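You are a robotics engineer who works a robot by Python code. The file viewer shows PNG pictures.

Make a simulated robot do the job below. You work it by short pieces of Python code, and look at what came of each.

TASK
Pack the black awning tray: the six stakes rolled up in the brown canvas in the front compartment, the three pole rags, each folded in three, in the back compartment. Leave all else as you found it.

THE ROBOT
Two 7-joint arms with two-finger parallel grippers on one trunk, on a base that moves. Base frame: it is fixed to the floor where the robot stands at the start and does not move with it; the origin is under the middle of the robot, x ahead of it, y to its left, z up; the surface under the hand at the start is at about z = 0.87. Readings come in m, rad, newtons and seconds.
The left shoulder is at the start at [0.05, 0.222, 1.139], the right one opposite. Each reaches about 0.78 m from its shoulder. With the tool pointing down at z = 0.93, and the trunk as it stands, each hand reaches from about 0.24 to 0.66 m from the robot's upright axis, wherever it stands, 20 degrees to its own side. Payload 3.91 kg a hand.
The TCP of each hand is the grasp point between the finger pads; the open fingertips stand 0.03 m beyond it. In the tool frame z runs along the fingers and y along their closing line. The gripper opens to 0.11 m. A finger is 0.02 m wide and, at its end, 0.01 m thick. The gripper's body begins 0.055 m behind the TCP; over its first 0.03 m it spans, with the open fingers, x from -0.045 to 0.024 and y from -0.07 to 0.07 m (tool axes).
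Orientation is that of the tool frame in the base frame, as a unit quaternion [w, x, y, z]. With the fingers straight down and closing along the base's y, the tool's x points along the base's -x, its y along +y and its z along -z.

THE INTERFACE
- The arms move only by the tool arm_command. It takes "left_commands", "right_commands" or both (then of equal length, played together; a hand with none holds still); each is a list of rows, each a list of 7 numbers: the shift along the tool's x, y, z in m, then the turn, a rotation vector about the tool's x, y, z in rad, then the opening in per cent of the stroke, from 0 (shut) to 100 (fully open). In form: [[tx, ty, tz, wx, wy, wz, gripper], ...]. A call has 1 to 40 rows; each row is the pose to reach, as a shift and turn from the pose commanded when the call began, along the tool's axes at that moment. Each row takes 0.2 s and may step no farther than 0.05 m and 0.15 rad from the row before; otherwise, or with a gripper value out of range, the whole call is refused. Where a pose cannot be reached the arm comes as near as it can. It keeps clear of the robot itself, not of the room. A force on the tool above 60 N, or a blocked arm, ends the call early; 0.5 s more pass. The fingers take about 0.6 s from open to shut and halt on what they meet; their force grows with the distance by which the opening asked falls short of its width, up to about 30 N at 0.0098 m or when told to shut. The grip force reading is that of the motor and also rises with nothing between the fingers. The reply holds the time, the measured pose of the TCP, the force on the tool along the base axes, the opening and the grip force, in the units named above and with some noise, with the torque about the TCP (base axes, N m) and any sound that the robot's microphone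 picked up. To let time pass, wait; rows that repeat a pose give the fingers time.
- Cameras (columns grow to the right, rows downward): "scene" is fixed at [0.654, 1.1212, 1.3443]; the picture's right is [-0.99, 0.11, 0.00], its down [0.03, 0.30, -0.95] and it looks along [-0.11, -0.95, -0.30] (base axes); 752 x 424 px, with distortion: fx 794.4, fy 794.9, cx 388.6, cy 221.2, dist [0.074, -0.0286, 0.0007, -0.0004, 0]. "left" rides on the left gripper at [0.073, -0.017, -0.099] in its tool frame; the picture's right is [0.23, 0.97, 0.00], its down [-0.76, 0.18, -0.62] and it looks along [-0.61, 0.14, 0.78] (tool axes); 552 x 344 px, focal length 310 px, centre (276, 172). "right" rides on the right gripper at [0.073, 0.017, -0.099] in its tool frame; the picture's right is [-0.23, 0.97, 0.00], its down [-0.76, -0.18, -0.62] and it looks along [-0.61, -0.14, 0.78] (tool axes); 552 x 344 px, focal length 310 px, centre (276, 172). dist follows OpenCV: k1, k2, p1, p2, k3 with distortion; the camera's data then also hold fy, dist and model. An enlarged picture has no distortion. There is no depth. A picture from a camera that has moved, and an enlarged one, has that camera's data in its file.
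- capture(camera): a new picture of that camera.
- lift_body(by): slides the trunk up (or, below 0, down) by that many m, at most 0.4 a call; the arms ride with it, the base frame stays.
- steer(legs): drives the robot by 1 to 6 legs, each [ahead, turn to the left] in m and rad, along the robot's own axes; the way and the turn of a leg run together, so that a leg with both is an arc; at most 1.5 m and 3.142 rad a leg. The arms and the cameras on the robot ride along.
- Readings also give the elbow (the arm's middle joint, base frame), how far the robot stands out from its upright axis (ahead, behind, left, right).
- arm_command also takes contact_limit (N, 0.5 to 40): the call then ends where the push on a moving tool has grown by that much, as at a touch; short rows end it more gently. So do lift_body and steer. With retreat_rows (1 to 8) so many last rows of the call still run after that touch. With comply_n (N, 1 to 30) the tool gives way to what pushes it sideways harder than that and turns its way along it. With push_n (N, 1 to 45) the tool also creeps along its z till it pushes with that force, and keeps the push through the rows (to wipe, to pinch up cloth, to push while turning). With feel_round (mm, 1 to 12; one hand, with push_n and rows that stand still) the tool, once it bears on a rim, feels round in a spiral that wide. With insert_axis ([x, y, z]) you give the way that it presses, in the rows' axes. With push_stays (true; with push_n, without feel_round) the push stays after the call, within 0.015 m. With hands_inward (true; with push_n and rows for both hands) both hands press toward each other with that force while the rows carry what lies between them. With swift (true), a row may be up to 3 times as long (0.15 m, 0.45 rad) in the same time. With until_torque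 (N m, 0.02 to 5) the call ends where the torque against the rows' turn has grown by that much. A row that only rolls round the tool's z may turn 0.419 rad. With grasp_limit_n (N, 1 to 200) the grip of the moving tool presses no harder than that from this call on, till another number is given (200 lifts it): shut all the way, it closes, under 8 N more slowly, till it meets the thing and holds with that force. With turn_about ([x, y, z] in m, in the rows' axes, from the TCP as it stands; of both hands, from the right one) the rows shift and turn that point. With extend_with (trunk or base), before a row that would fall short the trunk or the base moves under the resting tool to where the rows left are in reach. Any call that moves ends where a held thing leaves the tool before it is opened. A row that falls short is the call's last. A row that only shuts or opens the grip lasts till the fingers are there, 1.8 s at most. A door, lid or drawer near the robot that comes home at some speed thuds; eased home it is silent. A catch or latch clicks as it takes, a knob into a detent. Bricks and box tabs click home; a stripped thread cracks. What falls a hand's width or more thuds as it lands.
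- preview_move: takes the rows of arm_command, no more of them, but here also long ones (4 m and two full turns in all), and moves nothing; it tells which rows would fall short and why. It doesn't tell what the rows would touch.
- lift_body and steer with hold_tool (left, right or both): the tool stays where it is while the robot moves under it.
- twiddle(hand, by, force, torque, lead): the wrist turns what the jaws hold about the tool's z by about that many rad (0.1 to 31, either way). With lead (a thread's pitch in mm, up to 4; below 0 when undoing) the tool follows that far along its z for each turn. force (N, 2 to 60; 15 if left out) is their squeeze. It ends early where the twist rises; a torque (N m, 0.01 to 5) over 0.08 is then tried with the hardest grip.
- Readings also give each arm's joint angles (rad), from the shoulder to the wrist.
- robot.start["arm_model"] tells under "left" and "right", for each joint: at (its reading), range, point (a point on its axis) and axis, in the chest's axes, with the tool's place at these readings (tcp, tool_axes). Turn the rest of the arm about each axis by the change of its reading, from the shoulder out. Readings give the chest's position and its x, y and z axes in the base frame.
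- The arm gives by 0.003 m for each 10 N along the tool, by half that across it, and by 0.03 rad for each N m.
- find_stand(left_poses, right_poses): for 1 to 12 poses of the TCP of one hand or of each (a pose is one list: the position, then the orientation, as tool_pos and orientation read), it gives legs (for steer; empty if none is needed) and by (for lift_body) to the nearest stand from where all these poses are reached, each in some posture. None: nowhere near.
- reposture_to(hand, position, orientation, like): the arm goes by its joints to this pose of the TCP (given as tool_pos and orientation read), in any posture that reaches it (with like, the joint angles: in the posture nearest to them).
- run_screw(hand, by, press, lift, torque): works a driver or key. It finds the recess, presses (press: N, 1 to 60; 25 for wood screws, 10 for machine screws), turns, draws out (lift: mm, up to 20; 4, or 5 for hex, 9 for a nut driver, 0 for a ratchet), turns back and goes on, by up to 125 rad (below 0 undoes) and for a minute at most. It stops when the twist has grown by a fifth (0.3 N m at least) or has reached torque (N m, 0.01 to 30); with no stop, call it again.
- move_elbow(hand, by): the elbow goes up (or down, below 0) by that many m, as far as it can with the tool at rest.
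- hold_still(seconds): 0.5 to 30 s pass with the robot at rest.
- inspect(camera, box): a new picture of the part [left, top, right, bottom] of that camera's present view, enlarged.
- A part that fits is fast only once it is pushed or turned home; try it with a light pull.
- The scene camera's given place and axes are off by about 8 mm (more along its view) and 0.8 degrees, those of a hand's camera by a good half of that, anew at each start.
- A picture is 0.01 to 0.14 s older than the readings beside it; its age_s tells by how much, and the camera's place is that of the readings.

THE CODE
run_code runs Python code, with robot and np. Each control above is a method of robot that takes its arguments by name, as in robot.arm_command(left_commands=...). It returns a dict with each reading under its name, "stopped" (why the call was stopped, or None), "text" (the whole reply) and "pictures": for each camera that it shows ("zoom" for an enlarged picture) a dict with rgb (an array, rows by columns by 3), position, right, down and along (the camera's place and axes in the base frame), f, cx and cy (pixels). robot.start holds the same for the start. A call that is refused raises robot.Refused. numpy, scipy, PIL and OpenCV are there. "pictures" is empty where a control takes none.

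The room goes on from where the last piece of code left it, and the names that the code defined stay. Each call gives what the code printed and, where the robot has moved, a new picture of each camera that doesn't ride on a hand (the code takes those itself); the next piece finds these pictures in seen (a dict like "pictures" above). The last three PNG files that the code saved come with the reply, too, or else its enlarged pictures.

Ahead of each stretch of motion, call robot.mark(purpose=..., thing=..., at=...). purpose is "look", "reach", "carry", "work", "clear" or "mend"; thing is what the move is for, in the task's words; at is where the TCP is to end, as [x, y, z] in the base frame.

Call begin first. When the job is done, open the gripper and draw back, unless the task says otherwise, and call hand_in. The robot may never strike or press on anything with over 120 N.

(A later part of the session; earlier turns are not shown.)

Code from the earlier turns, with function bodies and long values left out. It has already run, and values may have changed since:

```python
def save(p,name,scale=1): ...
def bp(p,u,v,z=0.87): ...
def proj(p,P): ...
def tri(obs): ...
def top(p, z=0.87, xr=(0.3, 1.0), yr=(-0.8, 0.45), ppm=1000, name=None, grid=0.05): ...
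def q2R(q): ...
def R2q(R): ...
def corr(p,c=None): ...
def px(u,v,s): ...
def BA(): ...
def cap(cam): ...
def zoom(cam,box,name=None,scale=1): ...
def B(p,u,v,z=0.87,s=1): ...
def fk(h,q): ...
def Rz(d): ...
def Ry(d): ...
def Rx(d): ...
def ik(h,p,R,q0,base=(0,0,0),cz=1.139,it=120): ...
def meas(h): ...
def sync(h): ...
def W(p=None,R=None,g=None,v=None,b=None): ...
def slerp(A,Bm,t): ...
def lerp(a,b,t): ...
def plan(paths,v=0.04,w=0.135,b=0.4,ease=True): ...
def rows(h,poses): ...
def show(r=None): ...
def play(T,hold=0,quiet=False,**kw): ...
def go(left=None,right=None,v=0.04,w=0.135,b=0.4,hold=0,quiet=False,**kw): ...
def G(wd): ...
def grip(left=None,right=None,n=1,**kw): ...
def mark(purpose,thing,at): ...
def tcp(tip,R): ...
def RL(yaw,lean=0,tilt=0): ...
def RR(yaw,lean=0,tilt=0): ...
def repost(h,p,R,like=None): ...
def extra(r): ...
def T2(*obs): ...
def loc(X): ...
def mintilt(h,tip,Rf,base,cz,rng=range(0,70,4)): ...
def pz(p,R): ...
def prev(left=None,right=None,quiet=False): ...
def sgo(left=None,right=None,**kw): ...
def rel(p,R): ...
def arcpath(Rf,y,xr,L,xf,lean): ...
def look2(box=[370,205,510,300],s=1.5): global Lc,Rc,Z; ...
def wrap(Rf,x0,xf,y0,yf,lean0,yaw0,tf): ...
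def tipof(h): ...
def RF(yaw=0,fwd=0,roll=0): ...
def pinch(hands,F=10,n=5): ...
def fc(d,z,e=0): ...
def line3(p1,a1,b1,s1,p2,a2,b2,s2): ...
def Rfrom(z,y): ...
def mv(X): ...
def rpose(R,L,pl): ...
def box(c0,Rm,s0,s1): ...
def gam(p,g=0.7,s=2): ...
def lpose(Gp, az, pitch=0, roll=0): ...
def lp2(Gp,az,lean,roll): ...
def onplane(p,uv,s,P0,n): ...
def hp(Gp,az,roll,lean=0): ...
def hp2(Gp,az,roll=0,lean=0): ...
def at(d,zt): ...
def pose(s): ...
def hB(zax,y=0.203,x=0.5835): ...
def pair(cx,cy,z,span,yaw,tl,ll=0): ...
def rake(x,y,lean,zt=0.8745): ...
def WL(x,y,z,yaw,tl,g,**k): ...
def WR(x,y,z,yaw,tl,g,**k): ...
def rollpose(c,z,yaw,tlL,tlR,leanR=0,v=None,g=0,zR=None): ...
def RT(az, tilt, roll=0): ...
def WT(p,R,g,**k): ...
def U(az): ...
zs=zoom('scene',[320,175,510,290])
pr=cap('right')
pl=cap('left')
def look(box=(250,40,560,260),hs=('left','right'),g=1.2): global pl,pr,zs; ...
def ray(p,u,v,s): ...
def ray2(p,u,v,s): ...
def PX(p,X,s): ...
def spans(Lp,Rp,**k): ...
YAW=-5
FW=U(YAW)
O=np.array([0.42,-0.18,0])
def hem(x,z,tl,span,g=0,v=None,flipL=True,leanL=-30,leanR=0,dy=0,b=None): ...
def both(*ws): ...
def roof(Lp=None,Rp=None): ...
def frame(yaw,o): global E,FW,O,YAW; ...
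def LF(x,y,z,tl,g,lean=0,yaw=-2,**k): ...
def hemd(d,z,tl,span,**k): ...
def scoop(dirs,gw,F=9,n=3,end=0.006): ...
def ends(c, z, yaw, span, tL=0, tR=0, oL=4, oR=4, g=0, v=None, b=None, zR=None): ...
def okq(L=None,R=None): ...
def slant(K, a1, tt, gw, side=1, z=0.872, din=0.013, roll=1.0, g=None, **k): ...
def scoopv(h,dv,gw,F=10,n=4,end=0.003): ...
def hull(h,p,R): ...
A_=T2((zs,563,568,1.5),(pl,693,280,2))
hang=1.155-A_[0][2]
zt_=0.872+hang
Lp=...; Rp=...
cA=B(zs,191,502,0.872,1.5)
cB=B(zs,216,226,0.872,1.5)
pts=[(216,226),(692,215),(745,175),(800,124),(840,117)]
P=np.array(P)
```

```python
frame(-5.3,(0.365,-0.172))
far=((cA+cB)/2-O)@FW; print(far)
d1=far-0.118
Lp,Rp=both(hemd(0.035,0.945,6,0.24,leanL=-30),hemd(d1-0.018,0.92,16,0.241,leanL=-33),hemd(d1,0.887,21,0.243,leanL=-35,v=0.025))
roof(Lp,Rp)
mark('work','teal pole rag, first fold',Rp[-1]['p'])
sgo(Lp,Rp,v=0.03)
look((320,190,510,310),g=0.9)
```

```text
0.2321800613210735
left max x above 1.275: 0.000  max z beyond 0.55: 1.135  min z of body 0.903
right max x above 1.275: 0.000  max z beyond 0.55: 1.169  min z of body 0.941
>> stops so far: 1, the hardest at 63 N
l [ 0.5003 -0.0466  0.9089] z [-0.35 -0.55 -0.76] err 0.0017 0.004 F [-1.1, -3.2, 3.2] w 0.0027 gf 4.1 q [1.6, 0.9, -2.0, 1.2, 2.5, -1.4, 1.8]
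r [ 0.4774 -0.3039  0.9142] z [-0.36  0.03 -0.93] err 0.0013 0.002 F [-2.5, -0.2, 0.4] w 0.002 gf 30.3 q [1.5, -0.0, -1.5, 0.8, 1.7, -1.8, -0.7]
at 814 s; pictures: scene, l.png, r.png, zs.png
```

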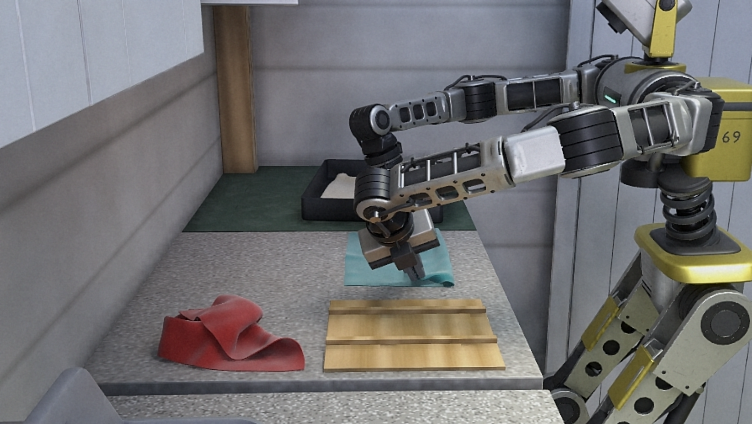

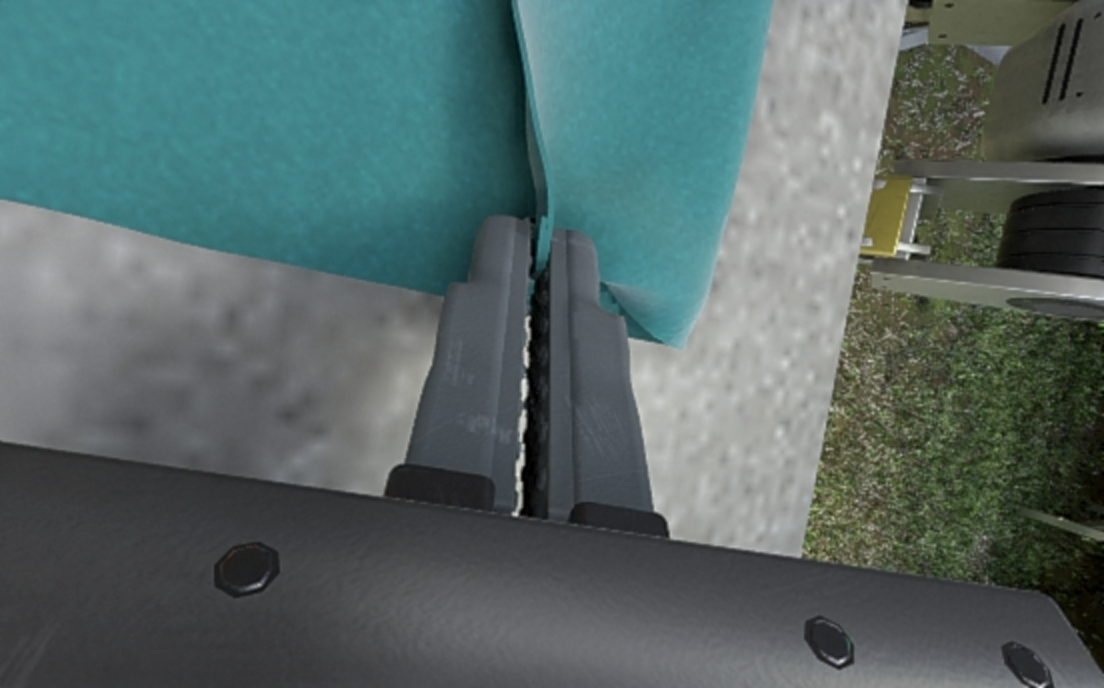

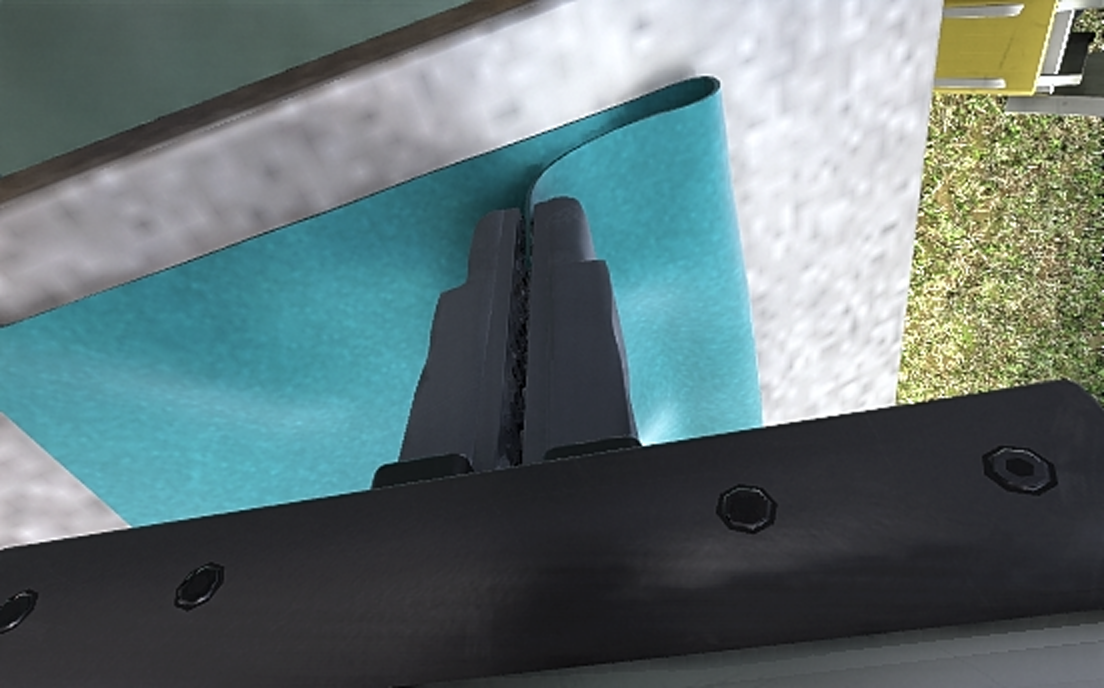

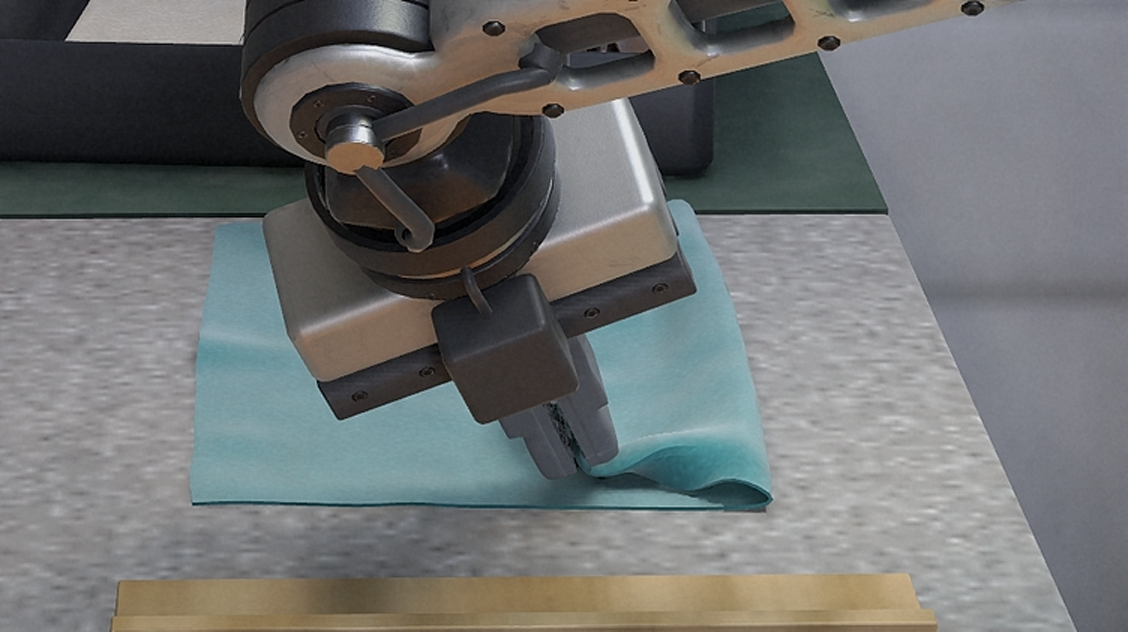

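```python
fl=B(zs,773,500,0.875,1.5); fr=B(pr,720,85,0.877,2); print(fl,fr,(cA-fl)@FW,(cB-fr)@FW)
Lp,Rp=both(hemd(d1+0.005,0.886,18,0.243,g=G(0.014),leanL=-30,v=0.02),hemd(d1+0.034,0.883,8,0.243,g=G(0.016),leanL=-14,v=0.025),hemd(far-0.03,0.905,2,0.244,g=G(0.032)))
sgo(Lp,Rp,b=0.25)
look((320,190,510,310),g=0.9)
```

```text
[ 0.4327 -0.0387  0.875 ] [ 0.4116 -0.3144  0.877 ] 0.17524206511421841 0.17446615217966724
>> stops so far: 1, the hardest at 63 N
l [ 0.5792 -0.0703  0.9343] z [-0.04  0.   -1.  ] err 0.0013 0.002 F [-2.4, 1.5, 0.6] w 0.0325 gf 0.2 q [1.9, 0.6, -2.2, 1.2, 2.0, -1.3, 2.1]
r [ 0.5561 -0.3121  0.9338] z [-0.04  0.   -1.  ] err 0.0012 0.005 F [-0.7, 0.4, 0.3] w 0.0325 gf 0.2 q [1.5, -0.1, -1.5, 0.6, 1.5, -1.6, -0.8]
at 815 s; pictures: scene, l.png, r.png, zs.png
```

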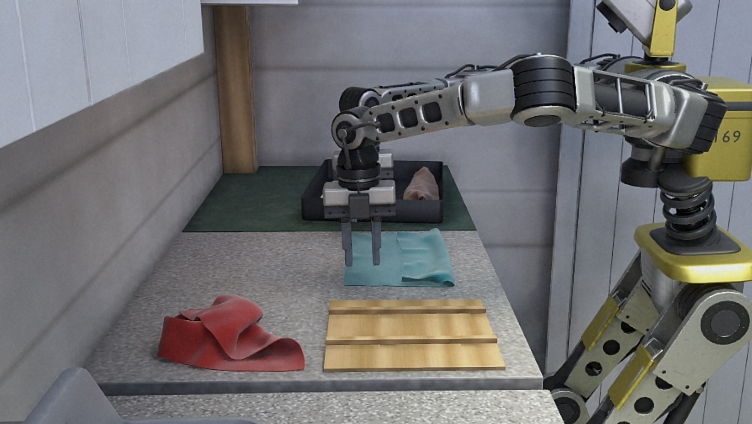

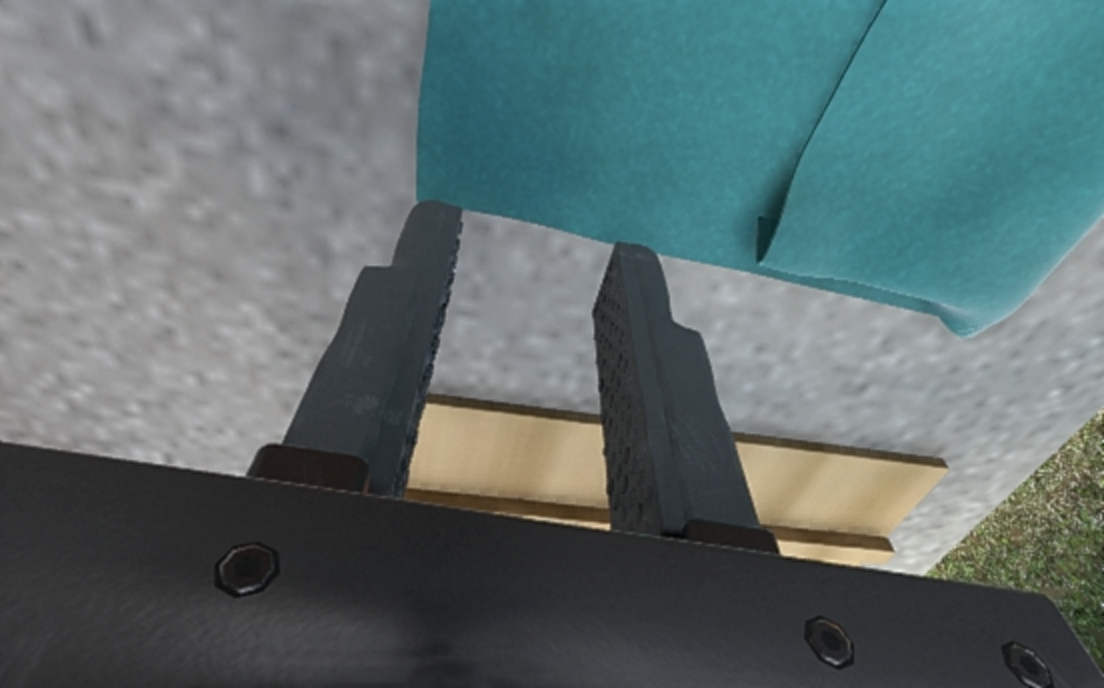

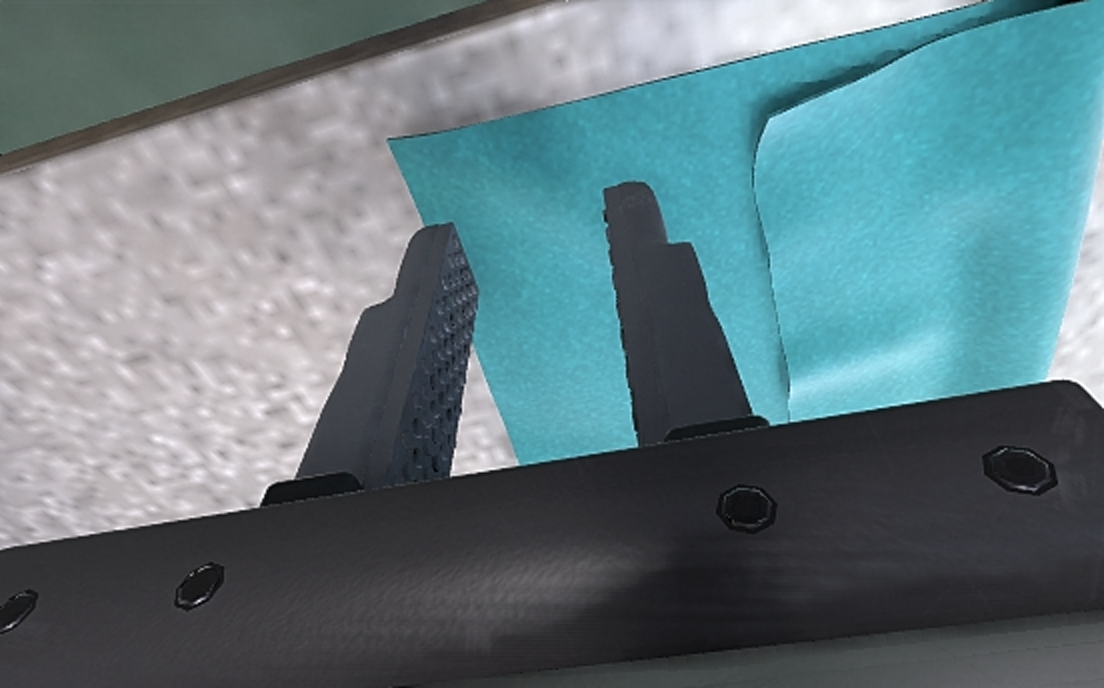

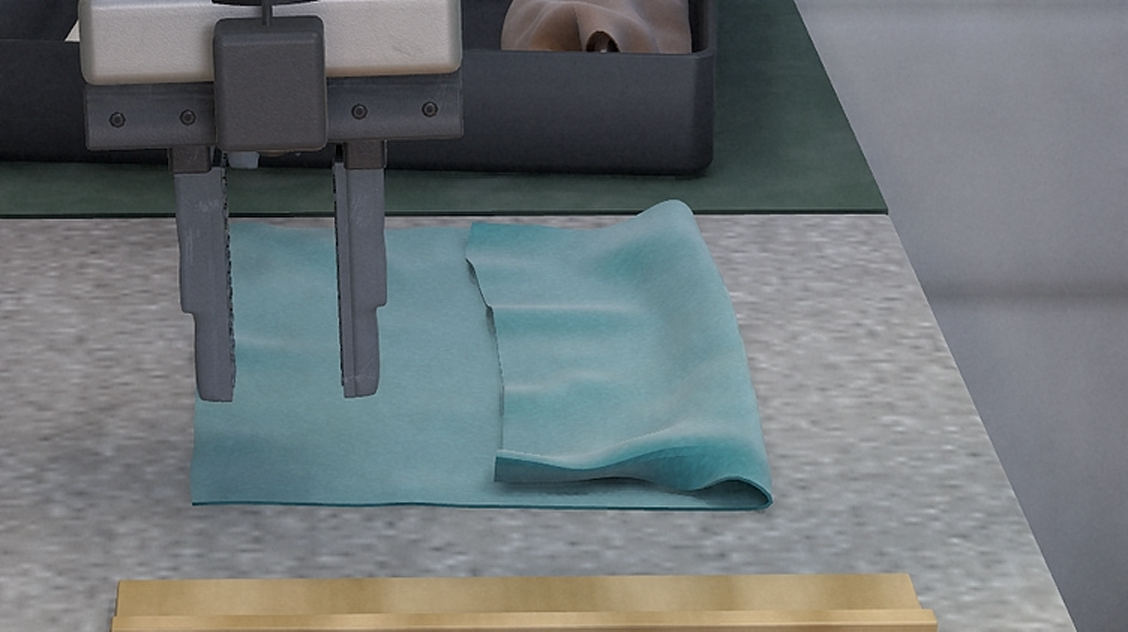

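```python
cA=B(zs,192,502,0.872,1.5); hA=B(pl,417,170,0.872,2); sA=B(pl,463,210,0.872,2); cB=B(pr,387,139,0.872,2); hB=B(pr,420,218,0.872,2)
fL=B(pl,790,185,0.875,2); fR=B(pr,755,180,0.875,2)
print(cA,hA,sA,cB,hB,fL,fR,(hA-fL)@FW,(hB-fR)@FW)
gw=0.029
pL=np.array([0,sA[1]-0.0145,0]); pL[0]=hA[0]+(pL[1]-hA[1])*0.09; pL=pL+FW*(0.003-gw/2)
pR=np.array([0,cB[1]+0.0145,0]); pR[0]=cB[0]+(pR[1]-cB[1])*(hB[0]-cB[0])/(hB[1]-cB[1]); pR=pR+FW*(0.003-gw/2)
print(pL,pR)
Lp=[LF(pL[0],pL[1],0.886,1.0,G(gw),yaw=YAW),LF(pL[0],pL[1],0.8725,1.0,G(gw),yaw=YAW,v=0.02)]
Rp=[WR(pR[0],pR[1],0.886,YAW,1.4,G(gw)),WR(pR[0],pR[1],0.8725,YAW,1.4,G(gw),v=0.02)]
mark('reach','teal pole rag, far hem',Rp[-1]['p'])
sgo(Lp,Rp)
look((320,190,510,310),g=0.9)
```

```text
[ 0.6064 -0.0602  0.872 ] [ 0.6073 -0.0729  0.872 ] [ 0.5951 -0.0632  0.872 ] [ 0.587  -0.3362  0.872 ] [ 0.5888 -0.3137  0.872 ] [ 0.5115 -0.0824  0.875 ] [ 0.5003 -0.2956  0.875 ] 0.09451290550534062 0.0897935434221183
[ 0.59541717 -0.07663774  0.        ] [ 0.57670917 -0.32063774  0.        ]
>> stops so far: 1, the hardest at 63 N
l [ 0.5964 -0.0777  0.902 ] z [-0.02  0.   -1.  ] err 0.0012 0.003 F [-0.6, 0.1, 3.2] w 0.0295 gf 0.0 q [1.8, 0.5, -2.1, 1.1, 2.0, -1.3, 2.0]
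r [ 0.5766 -0.3204  0.9013] z [-0.03  0.   -1.  ] err 0.0015 0.010 F [-1.1, -0.4, 1.8] w 0.0295 gf 0.1 q [1.5, -0.3, -1.5, 0.2, 1.5, -1.5, -1.1]
at 816 s; pictures: scene, l.png, r.png, zs.png
```

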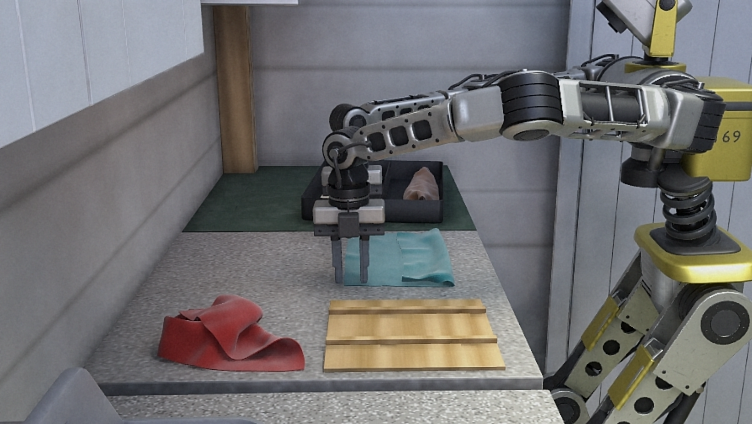

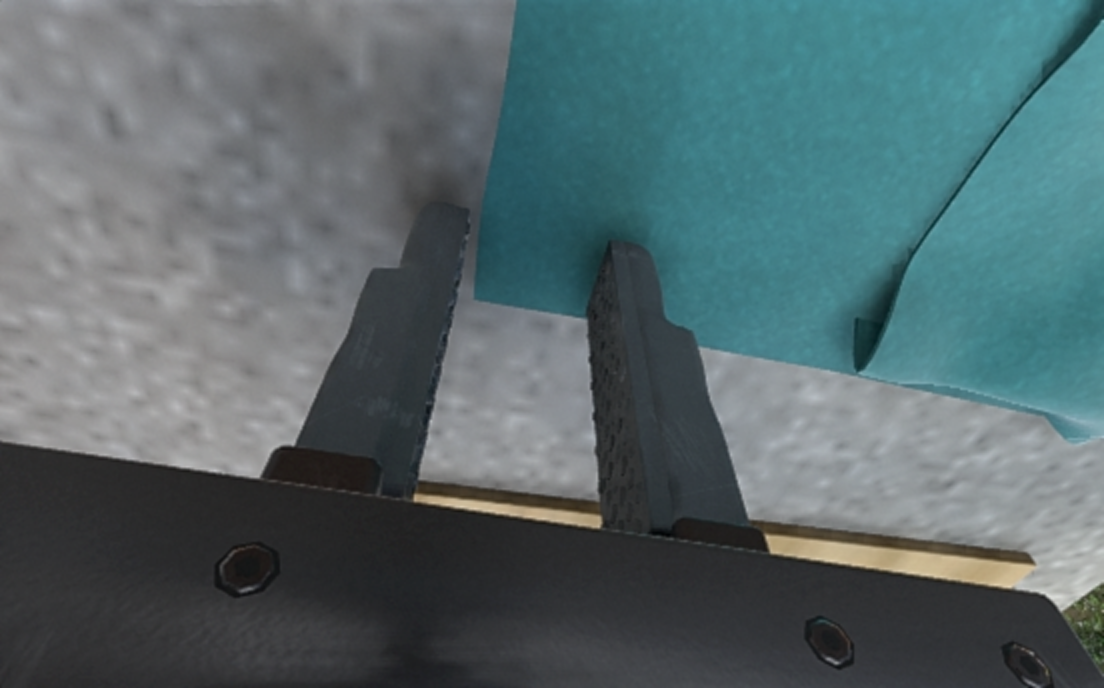

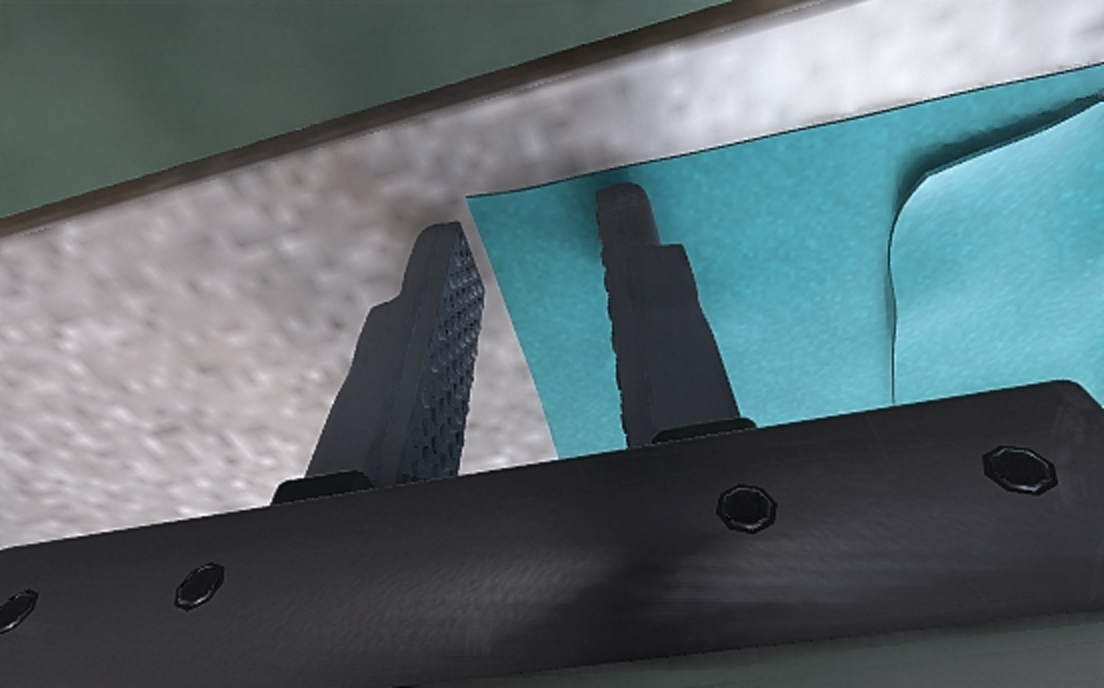

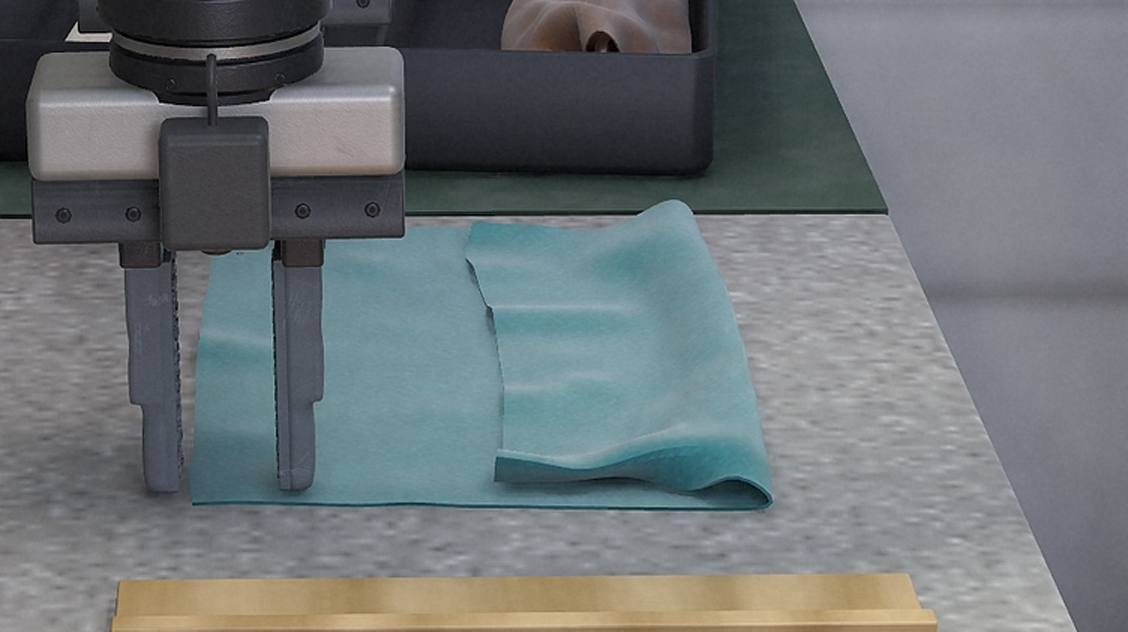

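```python
pinch(['left','right'],9,4)
look((320,190,510,310),g=0.9)
```

```text
>> stops so far: 1, the hardest at 63 N
l [ 0.5955 -0.0784  0.9009] z [-0.01  0.   -1.  ] err 0.0066 0.004 F [-0.5, -0.1, 8.3] w 0.0025 gf 30.1 q [1.8, 0.5, -2.1, 1.1, 2.0, -1.3, 2.0]
r [ 0.5761 -0.3197  0.9013] z [-0.03  0.   -1.  ] err 0.0071 0.005 F [-2.6, -0.8, 8.9] w 0.002 gf 30.3 q [1.5, -0.3, -1.5, 0.2, 1.5, -1.5, -1.1]
at 818 s; pictures: scene, l.png, r.png, zs.png
```

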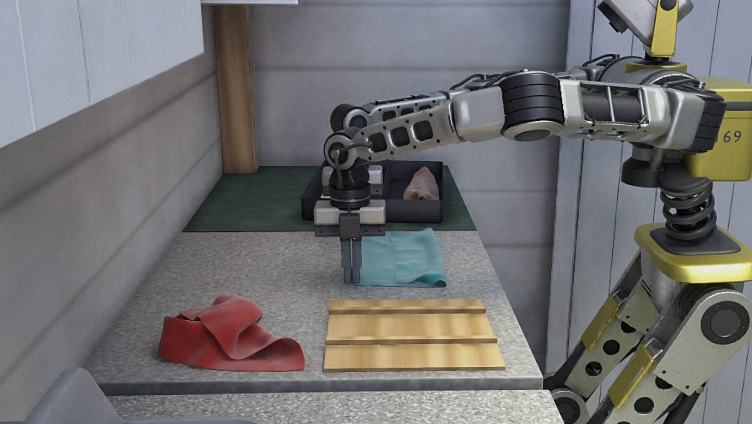

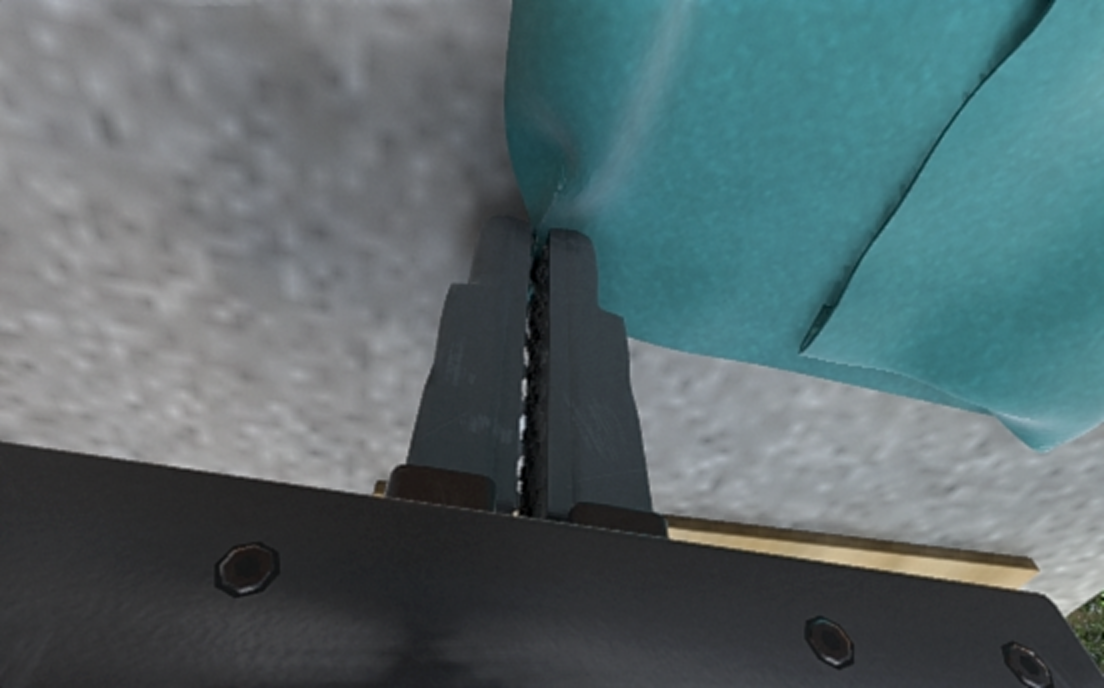

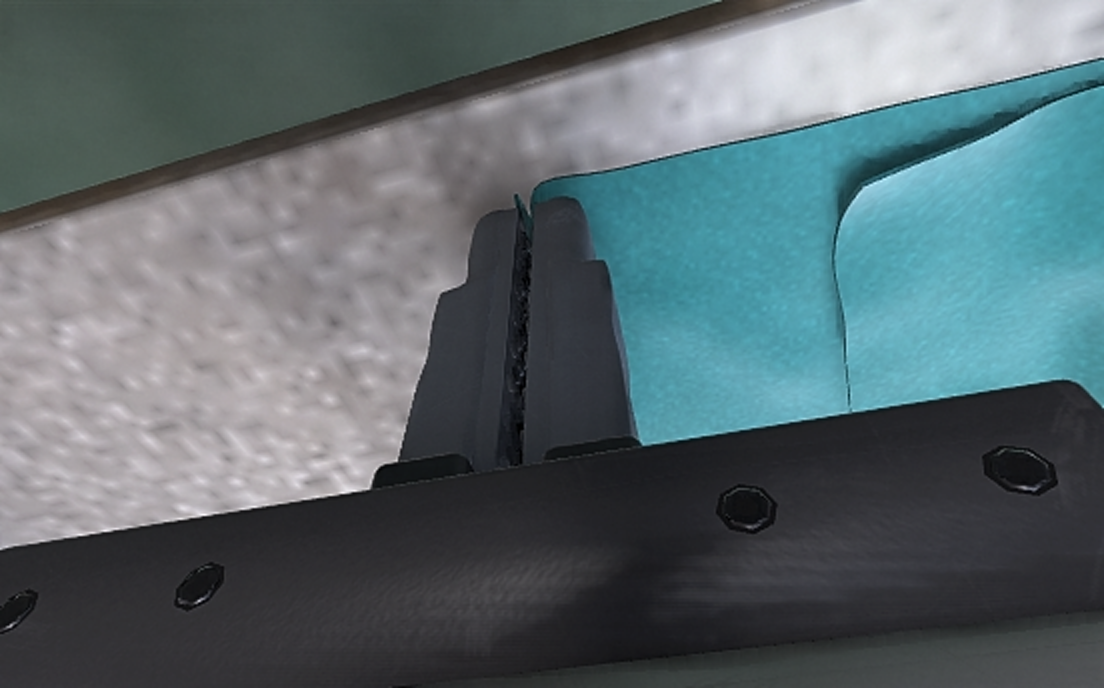

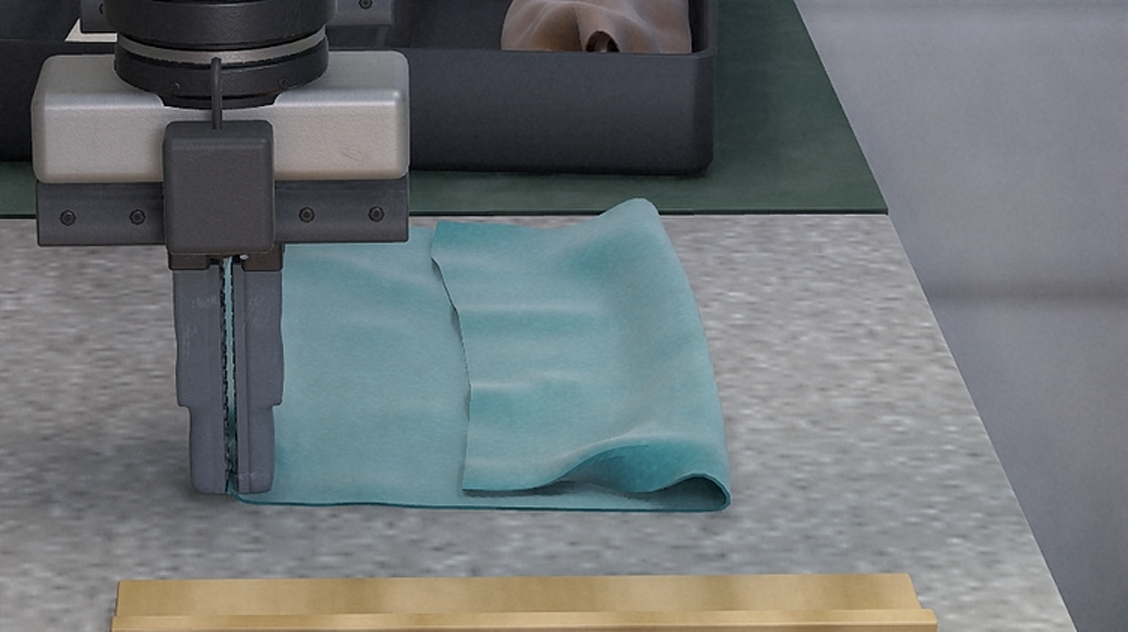

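```python
fR=B(pr,835,255,0.875,2); fL=B(pl,850,270,0.875,2); print(fR,fL)
tl_,tr_=tipof('left'),tipof('right')
frame(-4.6,((tl_[0]+tr_[0])/2,(tl_[1]+tr_[1])/2)); sp=np.linalg.norm((tl_-tr_)[:2])+0.001
d0=((tr_-fR)@FW+(tl_-fL)@FW)/2; print(d0,sp,(tr_-fR)@FW,(tl_-fL)@FW)
e=-(2*d0-0.012)
Lp,Rp=both(hemd(-0.01,0.897,0,sp,v=0.025),hemd(e*0.55,0.932,-12,sp),hemd(e+0.008,0.90,-24,sp),hemd(e,0.884,-26,sp,v=0.02,b=0.15))
mark('work','teal pole rag, second fold',Rp[-1]['p'])
sgo(Lp,Rp,v=0.03)
sync('left'); sync('right')
look((340,190,510,310),g=0.9)
```

```text
[ 0.513  -0.2971  0.875 ] [ 0.525  -0.0865  0.875 ]
0.06639106147885412 0.24306032575860173 0.06377609144487897 0.06900603151282926
>> stops so far: 1, the hardest at 63 N
l [ 0.4614 -0.0668  0.9141] z [ 0.44 -0.04 -0.9 ] err 0.0032 0.007 F [-0.9, -0.1, -0.6] w 0.0025 gf 29.7 q [1.8, 1.1, -2.1, 2.2, 1.1, -1.1, 2.8]
r [ 0.4429 -0.3101  0.9143] z [ 0.43 -0.03 -0.9 ] err 0.0036 0.009 F [1.1, 0.4, 2.8] w 0.002 gf 30.0 q [1.5, 0.3, -1.7, 1.8, 1.0, -1.5, -0.0]
at 820 s; pictures: scene, l.png, r.png, zs.png
```

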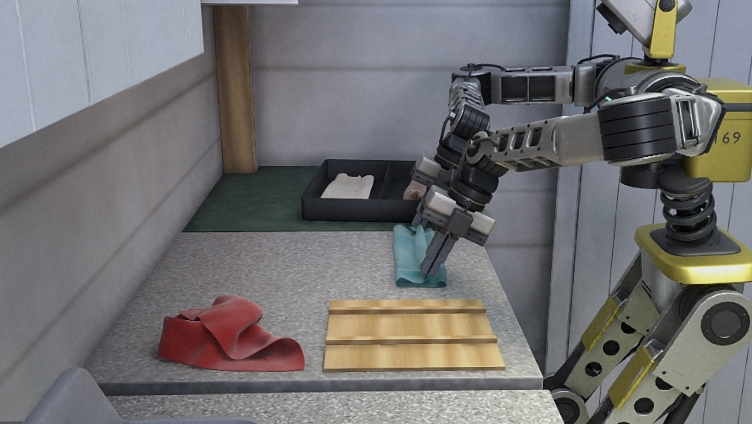

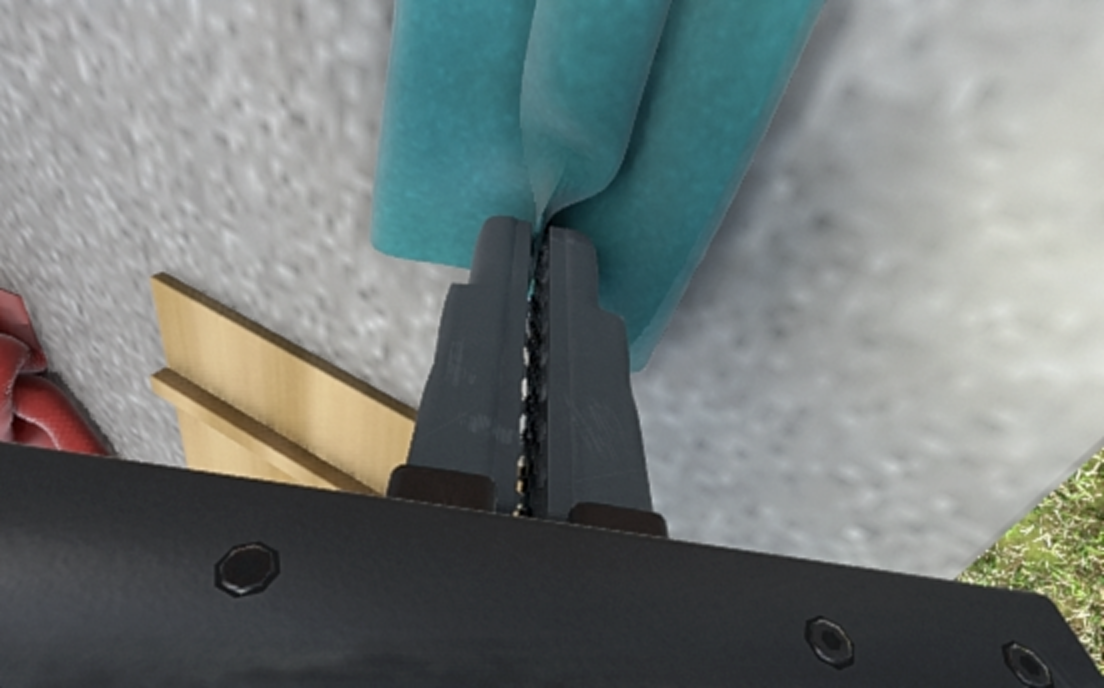

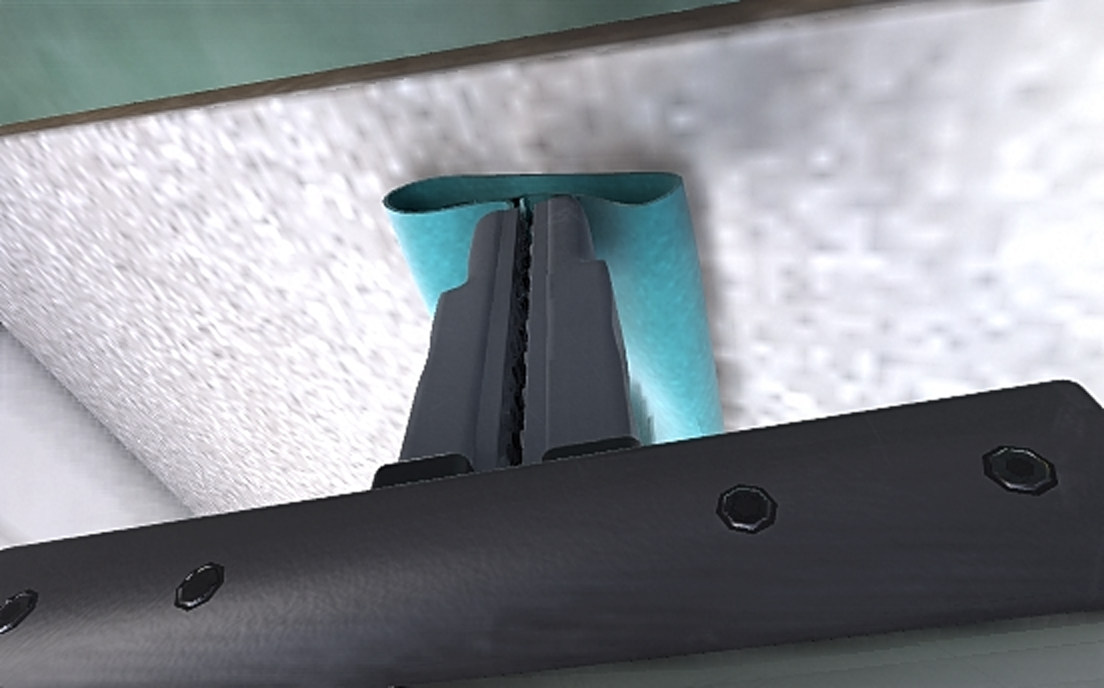

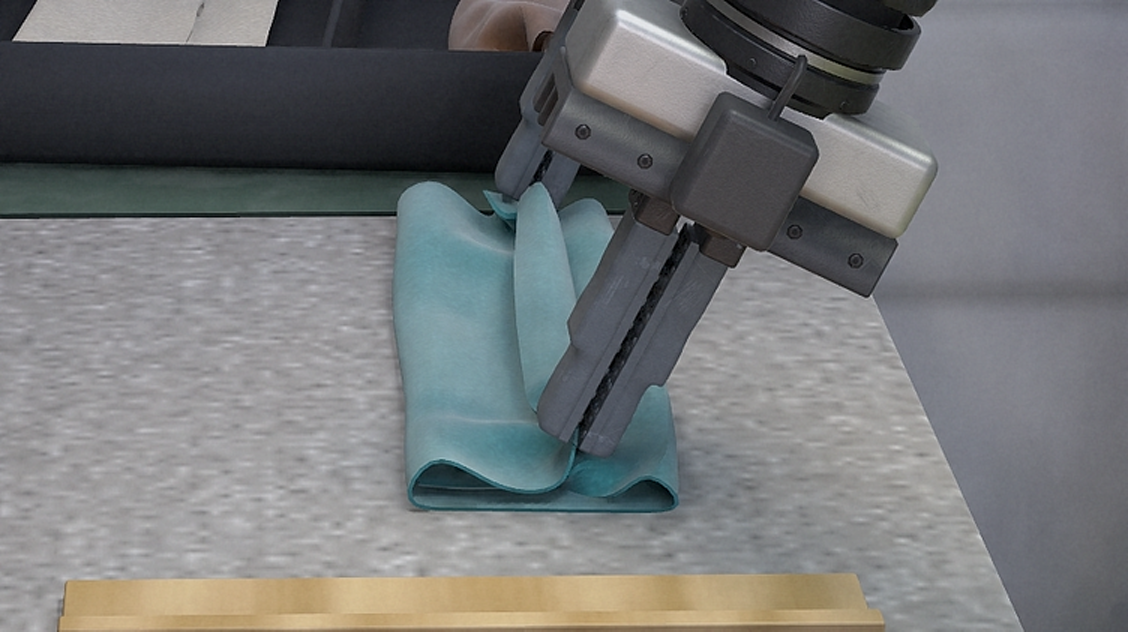

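```python
Lp,Rp=both(hemd(e-0.001,0.888,-14,sp,g=G(0.026),v=0.015,b=0.2),hemd(e-0.019,0.8835,6,sp,g=G(0.026),v=0.015,b=0.3),hemd(e-0.036,0.882,9,sp,g=G(0.026),v=0.015,b=0.1),hemd(e-0.034,0.91,3,sp,g=G(0.03)))
Lp+=[WL(0.478,-0.068,0.92,86,0,G(0.038))]; Rp+=[WR(0.46,-0.31,0.92,-94,0,G(0.038))]
sgo(Lp,Rp)
look((350,195,490,300),g=0.9)
```

```text
>> stops so far: 1, the hardest at 63 N
l [ 0.4793 -0.0675  0.9491] z [-0.01  0.   -1.  ] err 0.0017 0.007 F [-1.1, -0.5, 0.0] w 0.0385 gf 0.0 q [1.9, 0.9, -1.9, 1.8, 1.7, -1.4, 0.9]
r [ 0.4601 -0.3097  0.9502] z [ 0. -0. -1.] err 0.0004 0.004 F [-1.2, -0.2, -0.4] w 0.0357 gf 0.0 q [1.5, 0.2, -1.5, 1.4, 1.5, -1.6, 1.2]
at 824 s; pictures: scene, l.png, r.png, zs.png
```

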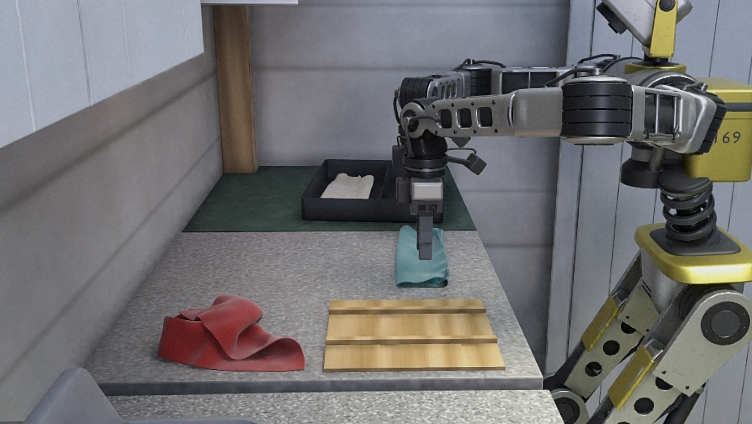

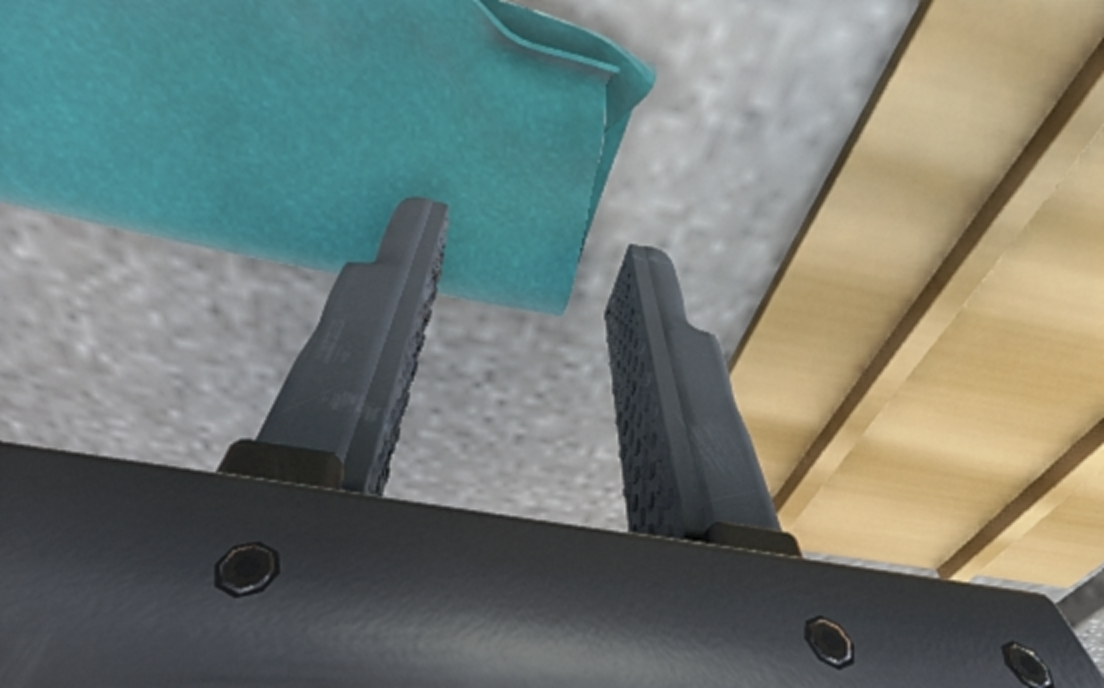

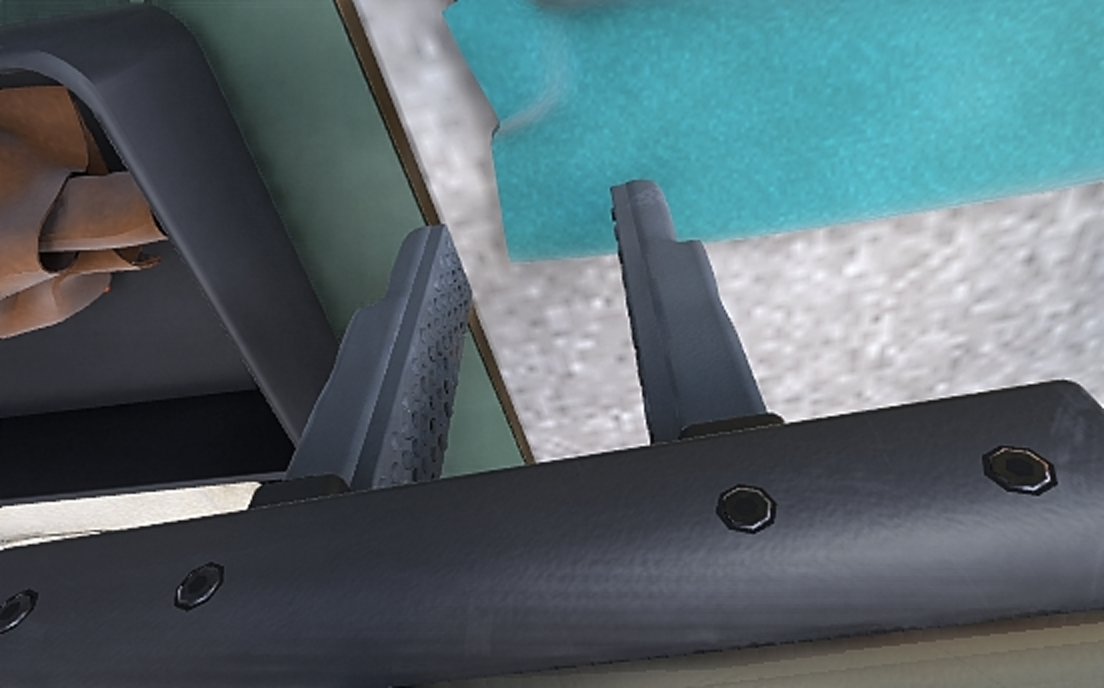

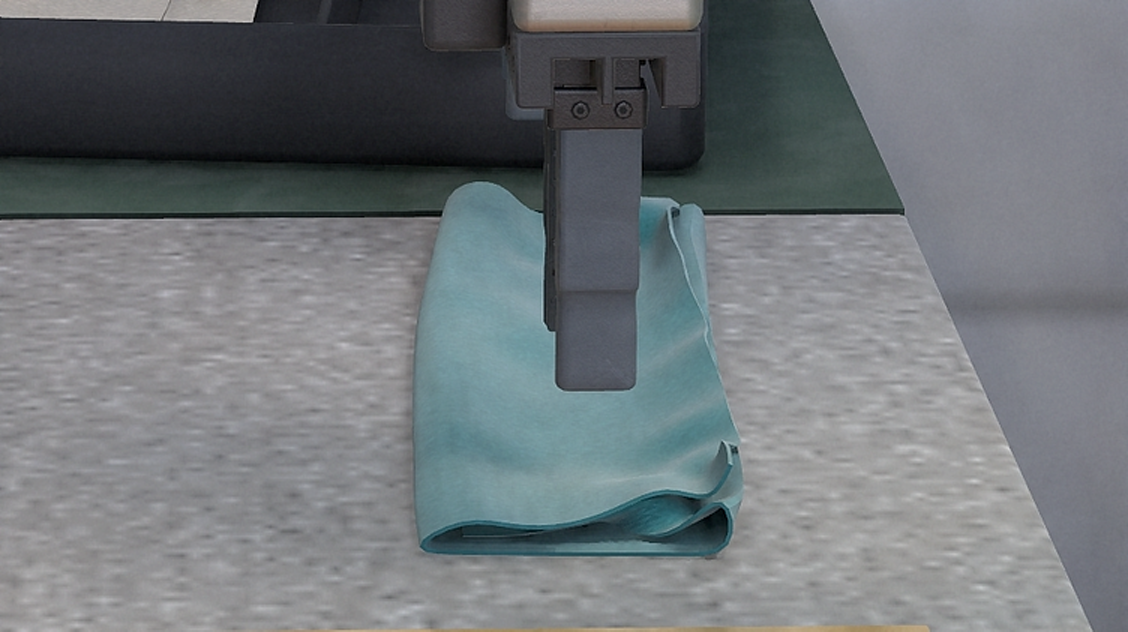

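```python
eL=[B(pl,*q,0.872,2) for q in ((632,110),(604,190),(582,255))]; eR=[B(pr,*q,0.878,2) for q in ((460,50),(492,150),(505,240))]
print(eL,eR); print('mat',B(pr,352,0,0.87,2),B(pr,440,222,0.87,2))
print('far L',T2((pl,563,314,2),(zs,421,545,1.5)),'near L',B(zs,733,520,0.877,1.5),'far R',T2((pr,510,261,2),(zs,447,200,1.5)),'near R',T2((pr,447,12,2),(zs,700,207,1.5)))
print('endL by scene',B(zs,575,556,0.870,1.5))
```

```text
[array([ 0.4563, -0.045 ,  0.872 ]), array([ 0.4796, -0.0475,  0.872 ]), array([ 0.5015, -0.0497,  0.872 ])] [array([ 0.4249, -0.3197,  0.878 ]), array([ 0.4511, -0.3211,  0.878 ]), array([ 0.4784, -0.3272,  0.878 ])]
mat [ 0.4078 -0.3426  0.87  ] [ 0.4706 -0.3463  0.87  ]
far L (array([ 0.5243, -0.0516,  0.8721]), array([0., 0.])) near L [ 0.4414 -0.0496  0.877 ] far R (array([ 0.4859, -0.3283,  0.8782]), array([0.0002, 0.0002])) near R (array([ 0.4112, -0.3181,  0.8782]), array([0.0051, 0.0051]))
endL by scene [ 0.4841 -0.0454  0.87  ]
at 824 s; pictures: none, as the robot has not moved
```

```python
gw=0.036; sy=-6.5; e_=U(sy+90)
pL=np.array([0.483,-0.0478,0])+e_*(0.003-gw/2); pR=np.array([0.451,-0.3245,0])-e_*(0.003-gw/2)
Lp=[WL(pL[0],pL[1],0.892,sy+90,3.8,G(gw)),WL(pL[0],pL[1],0.874,sy+90,3.8,G(gw),v=0.02)]
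Rp=[WR(pR[0],pR[1],0.892,sy-90,3.8,G(gw)),WR(pR[0],pR[1],0.874,sy-90,3.8,G(gw),v=0.02)]
mark('reach','teal pole rag, folded',Rp[-1]['p'])
sgo(Lp,Rp)
look((350,195,490,300),g=0.9)
```

```text
>> stops so far: 1, the hardest at 63 N
l [ 0.4824 -0.06    0.9027] z [-0.01 -0.06 -1.  ] err 0.0017 0.005 F [-2.9, 0.8, 2.6] w 0.0355 gf 0.1 q [1.7, 0.9, -1.9, 1.7, 1.7, -1.3, 0.8]
r [ 0.4522 -0.3113  0.9031] z [ 0.01  0.06 -1.  ] err 0.0009 0.008 F [-1.3, -0.3, 2.8] w 0.0357 gf 0.1 q [1.4, 0.2, -1.5, 1.5, 1.5, -1.5, 1.2]
at 825 s; pictures: scene, l.png, r.png, zs.png
```

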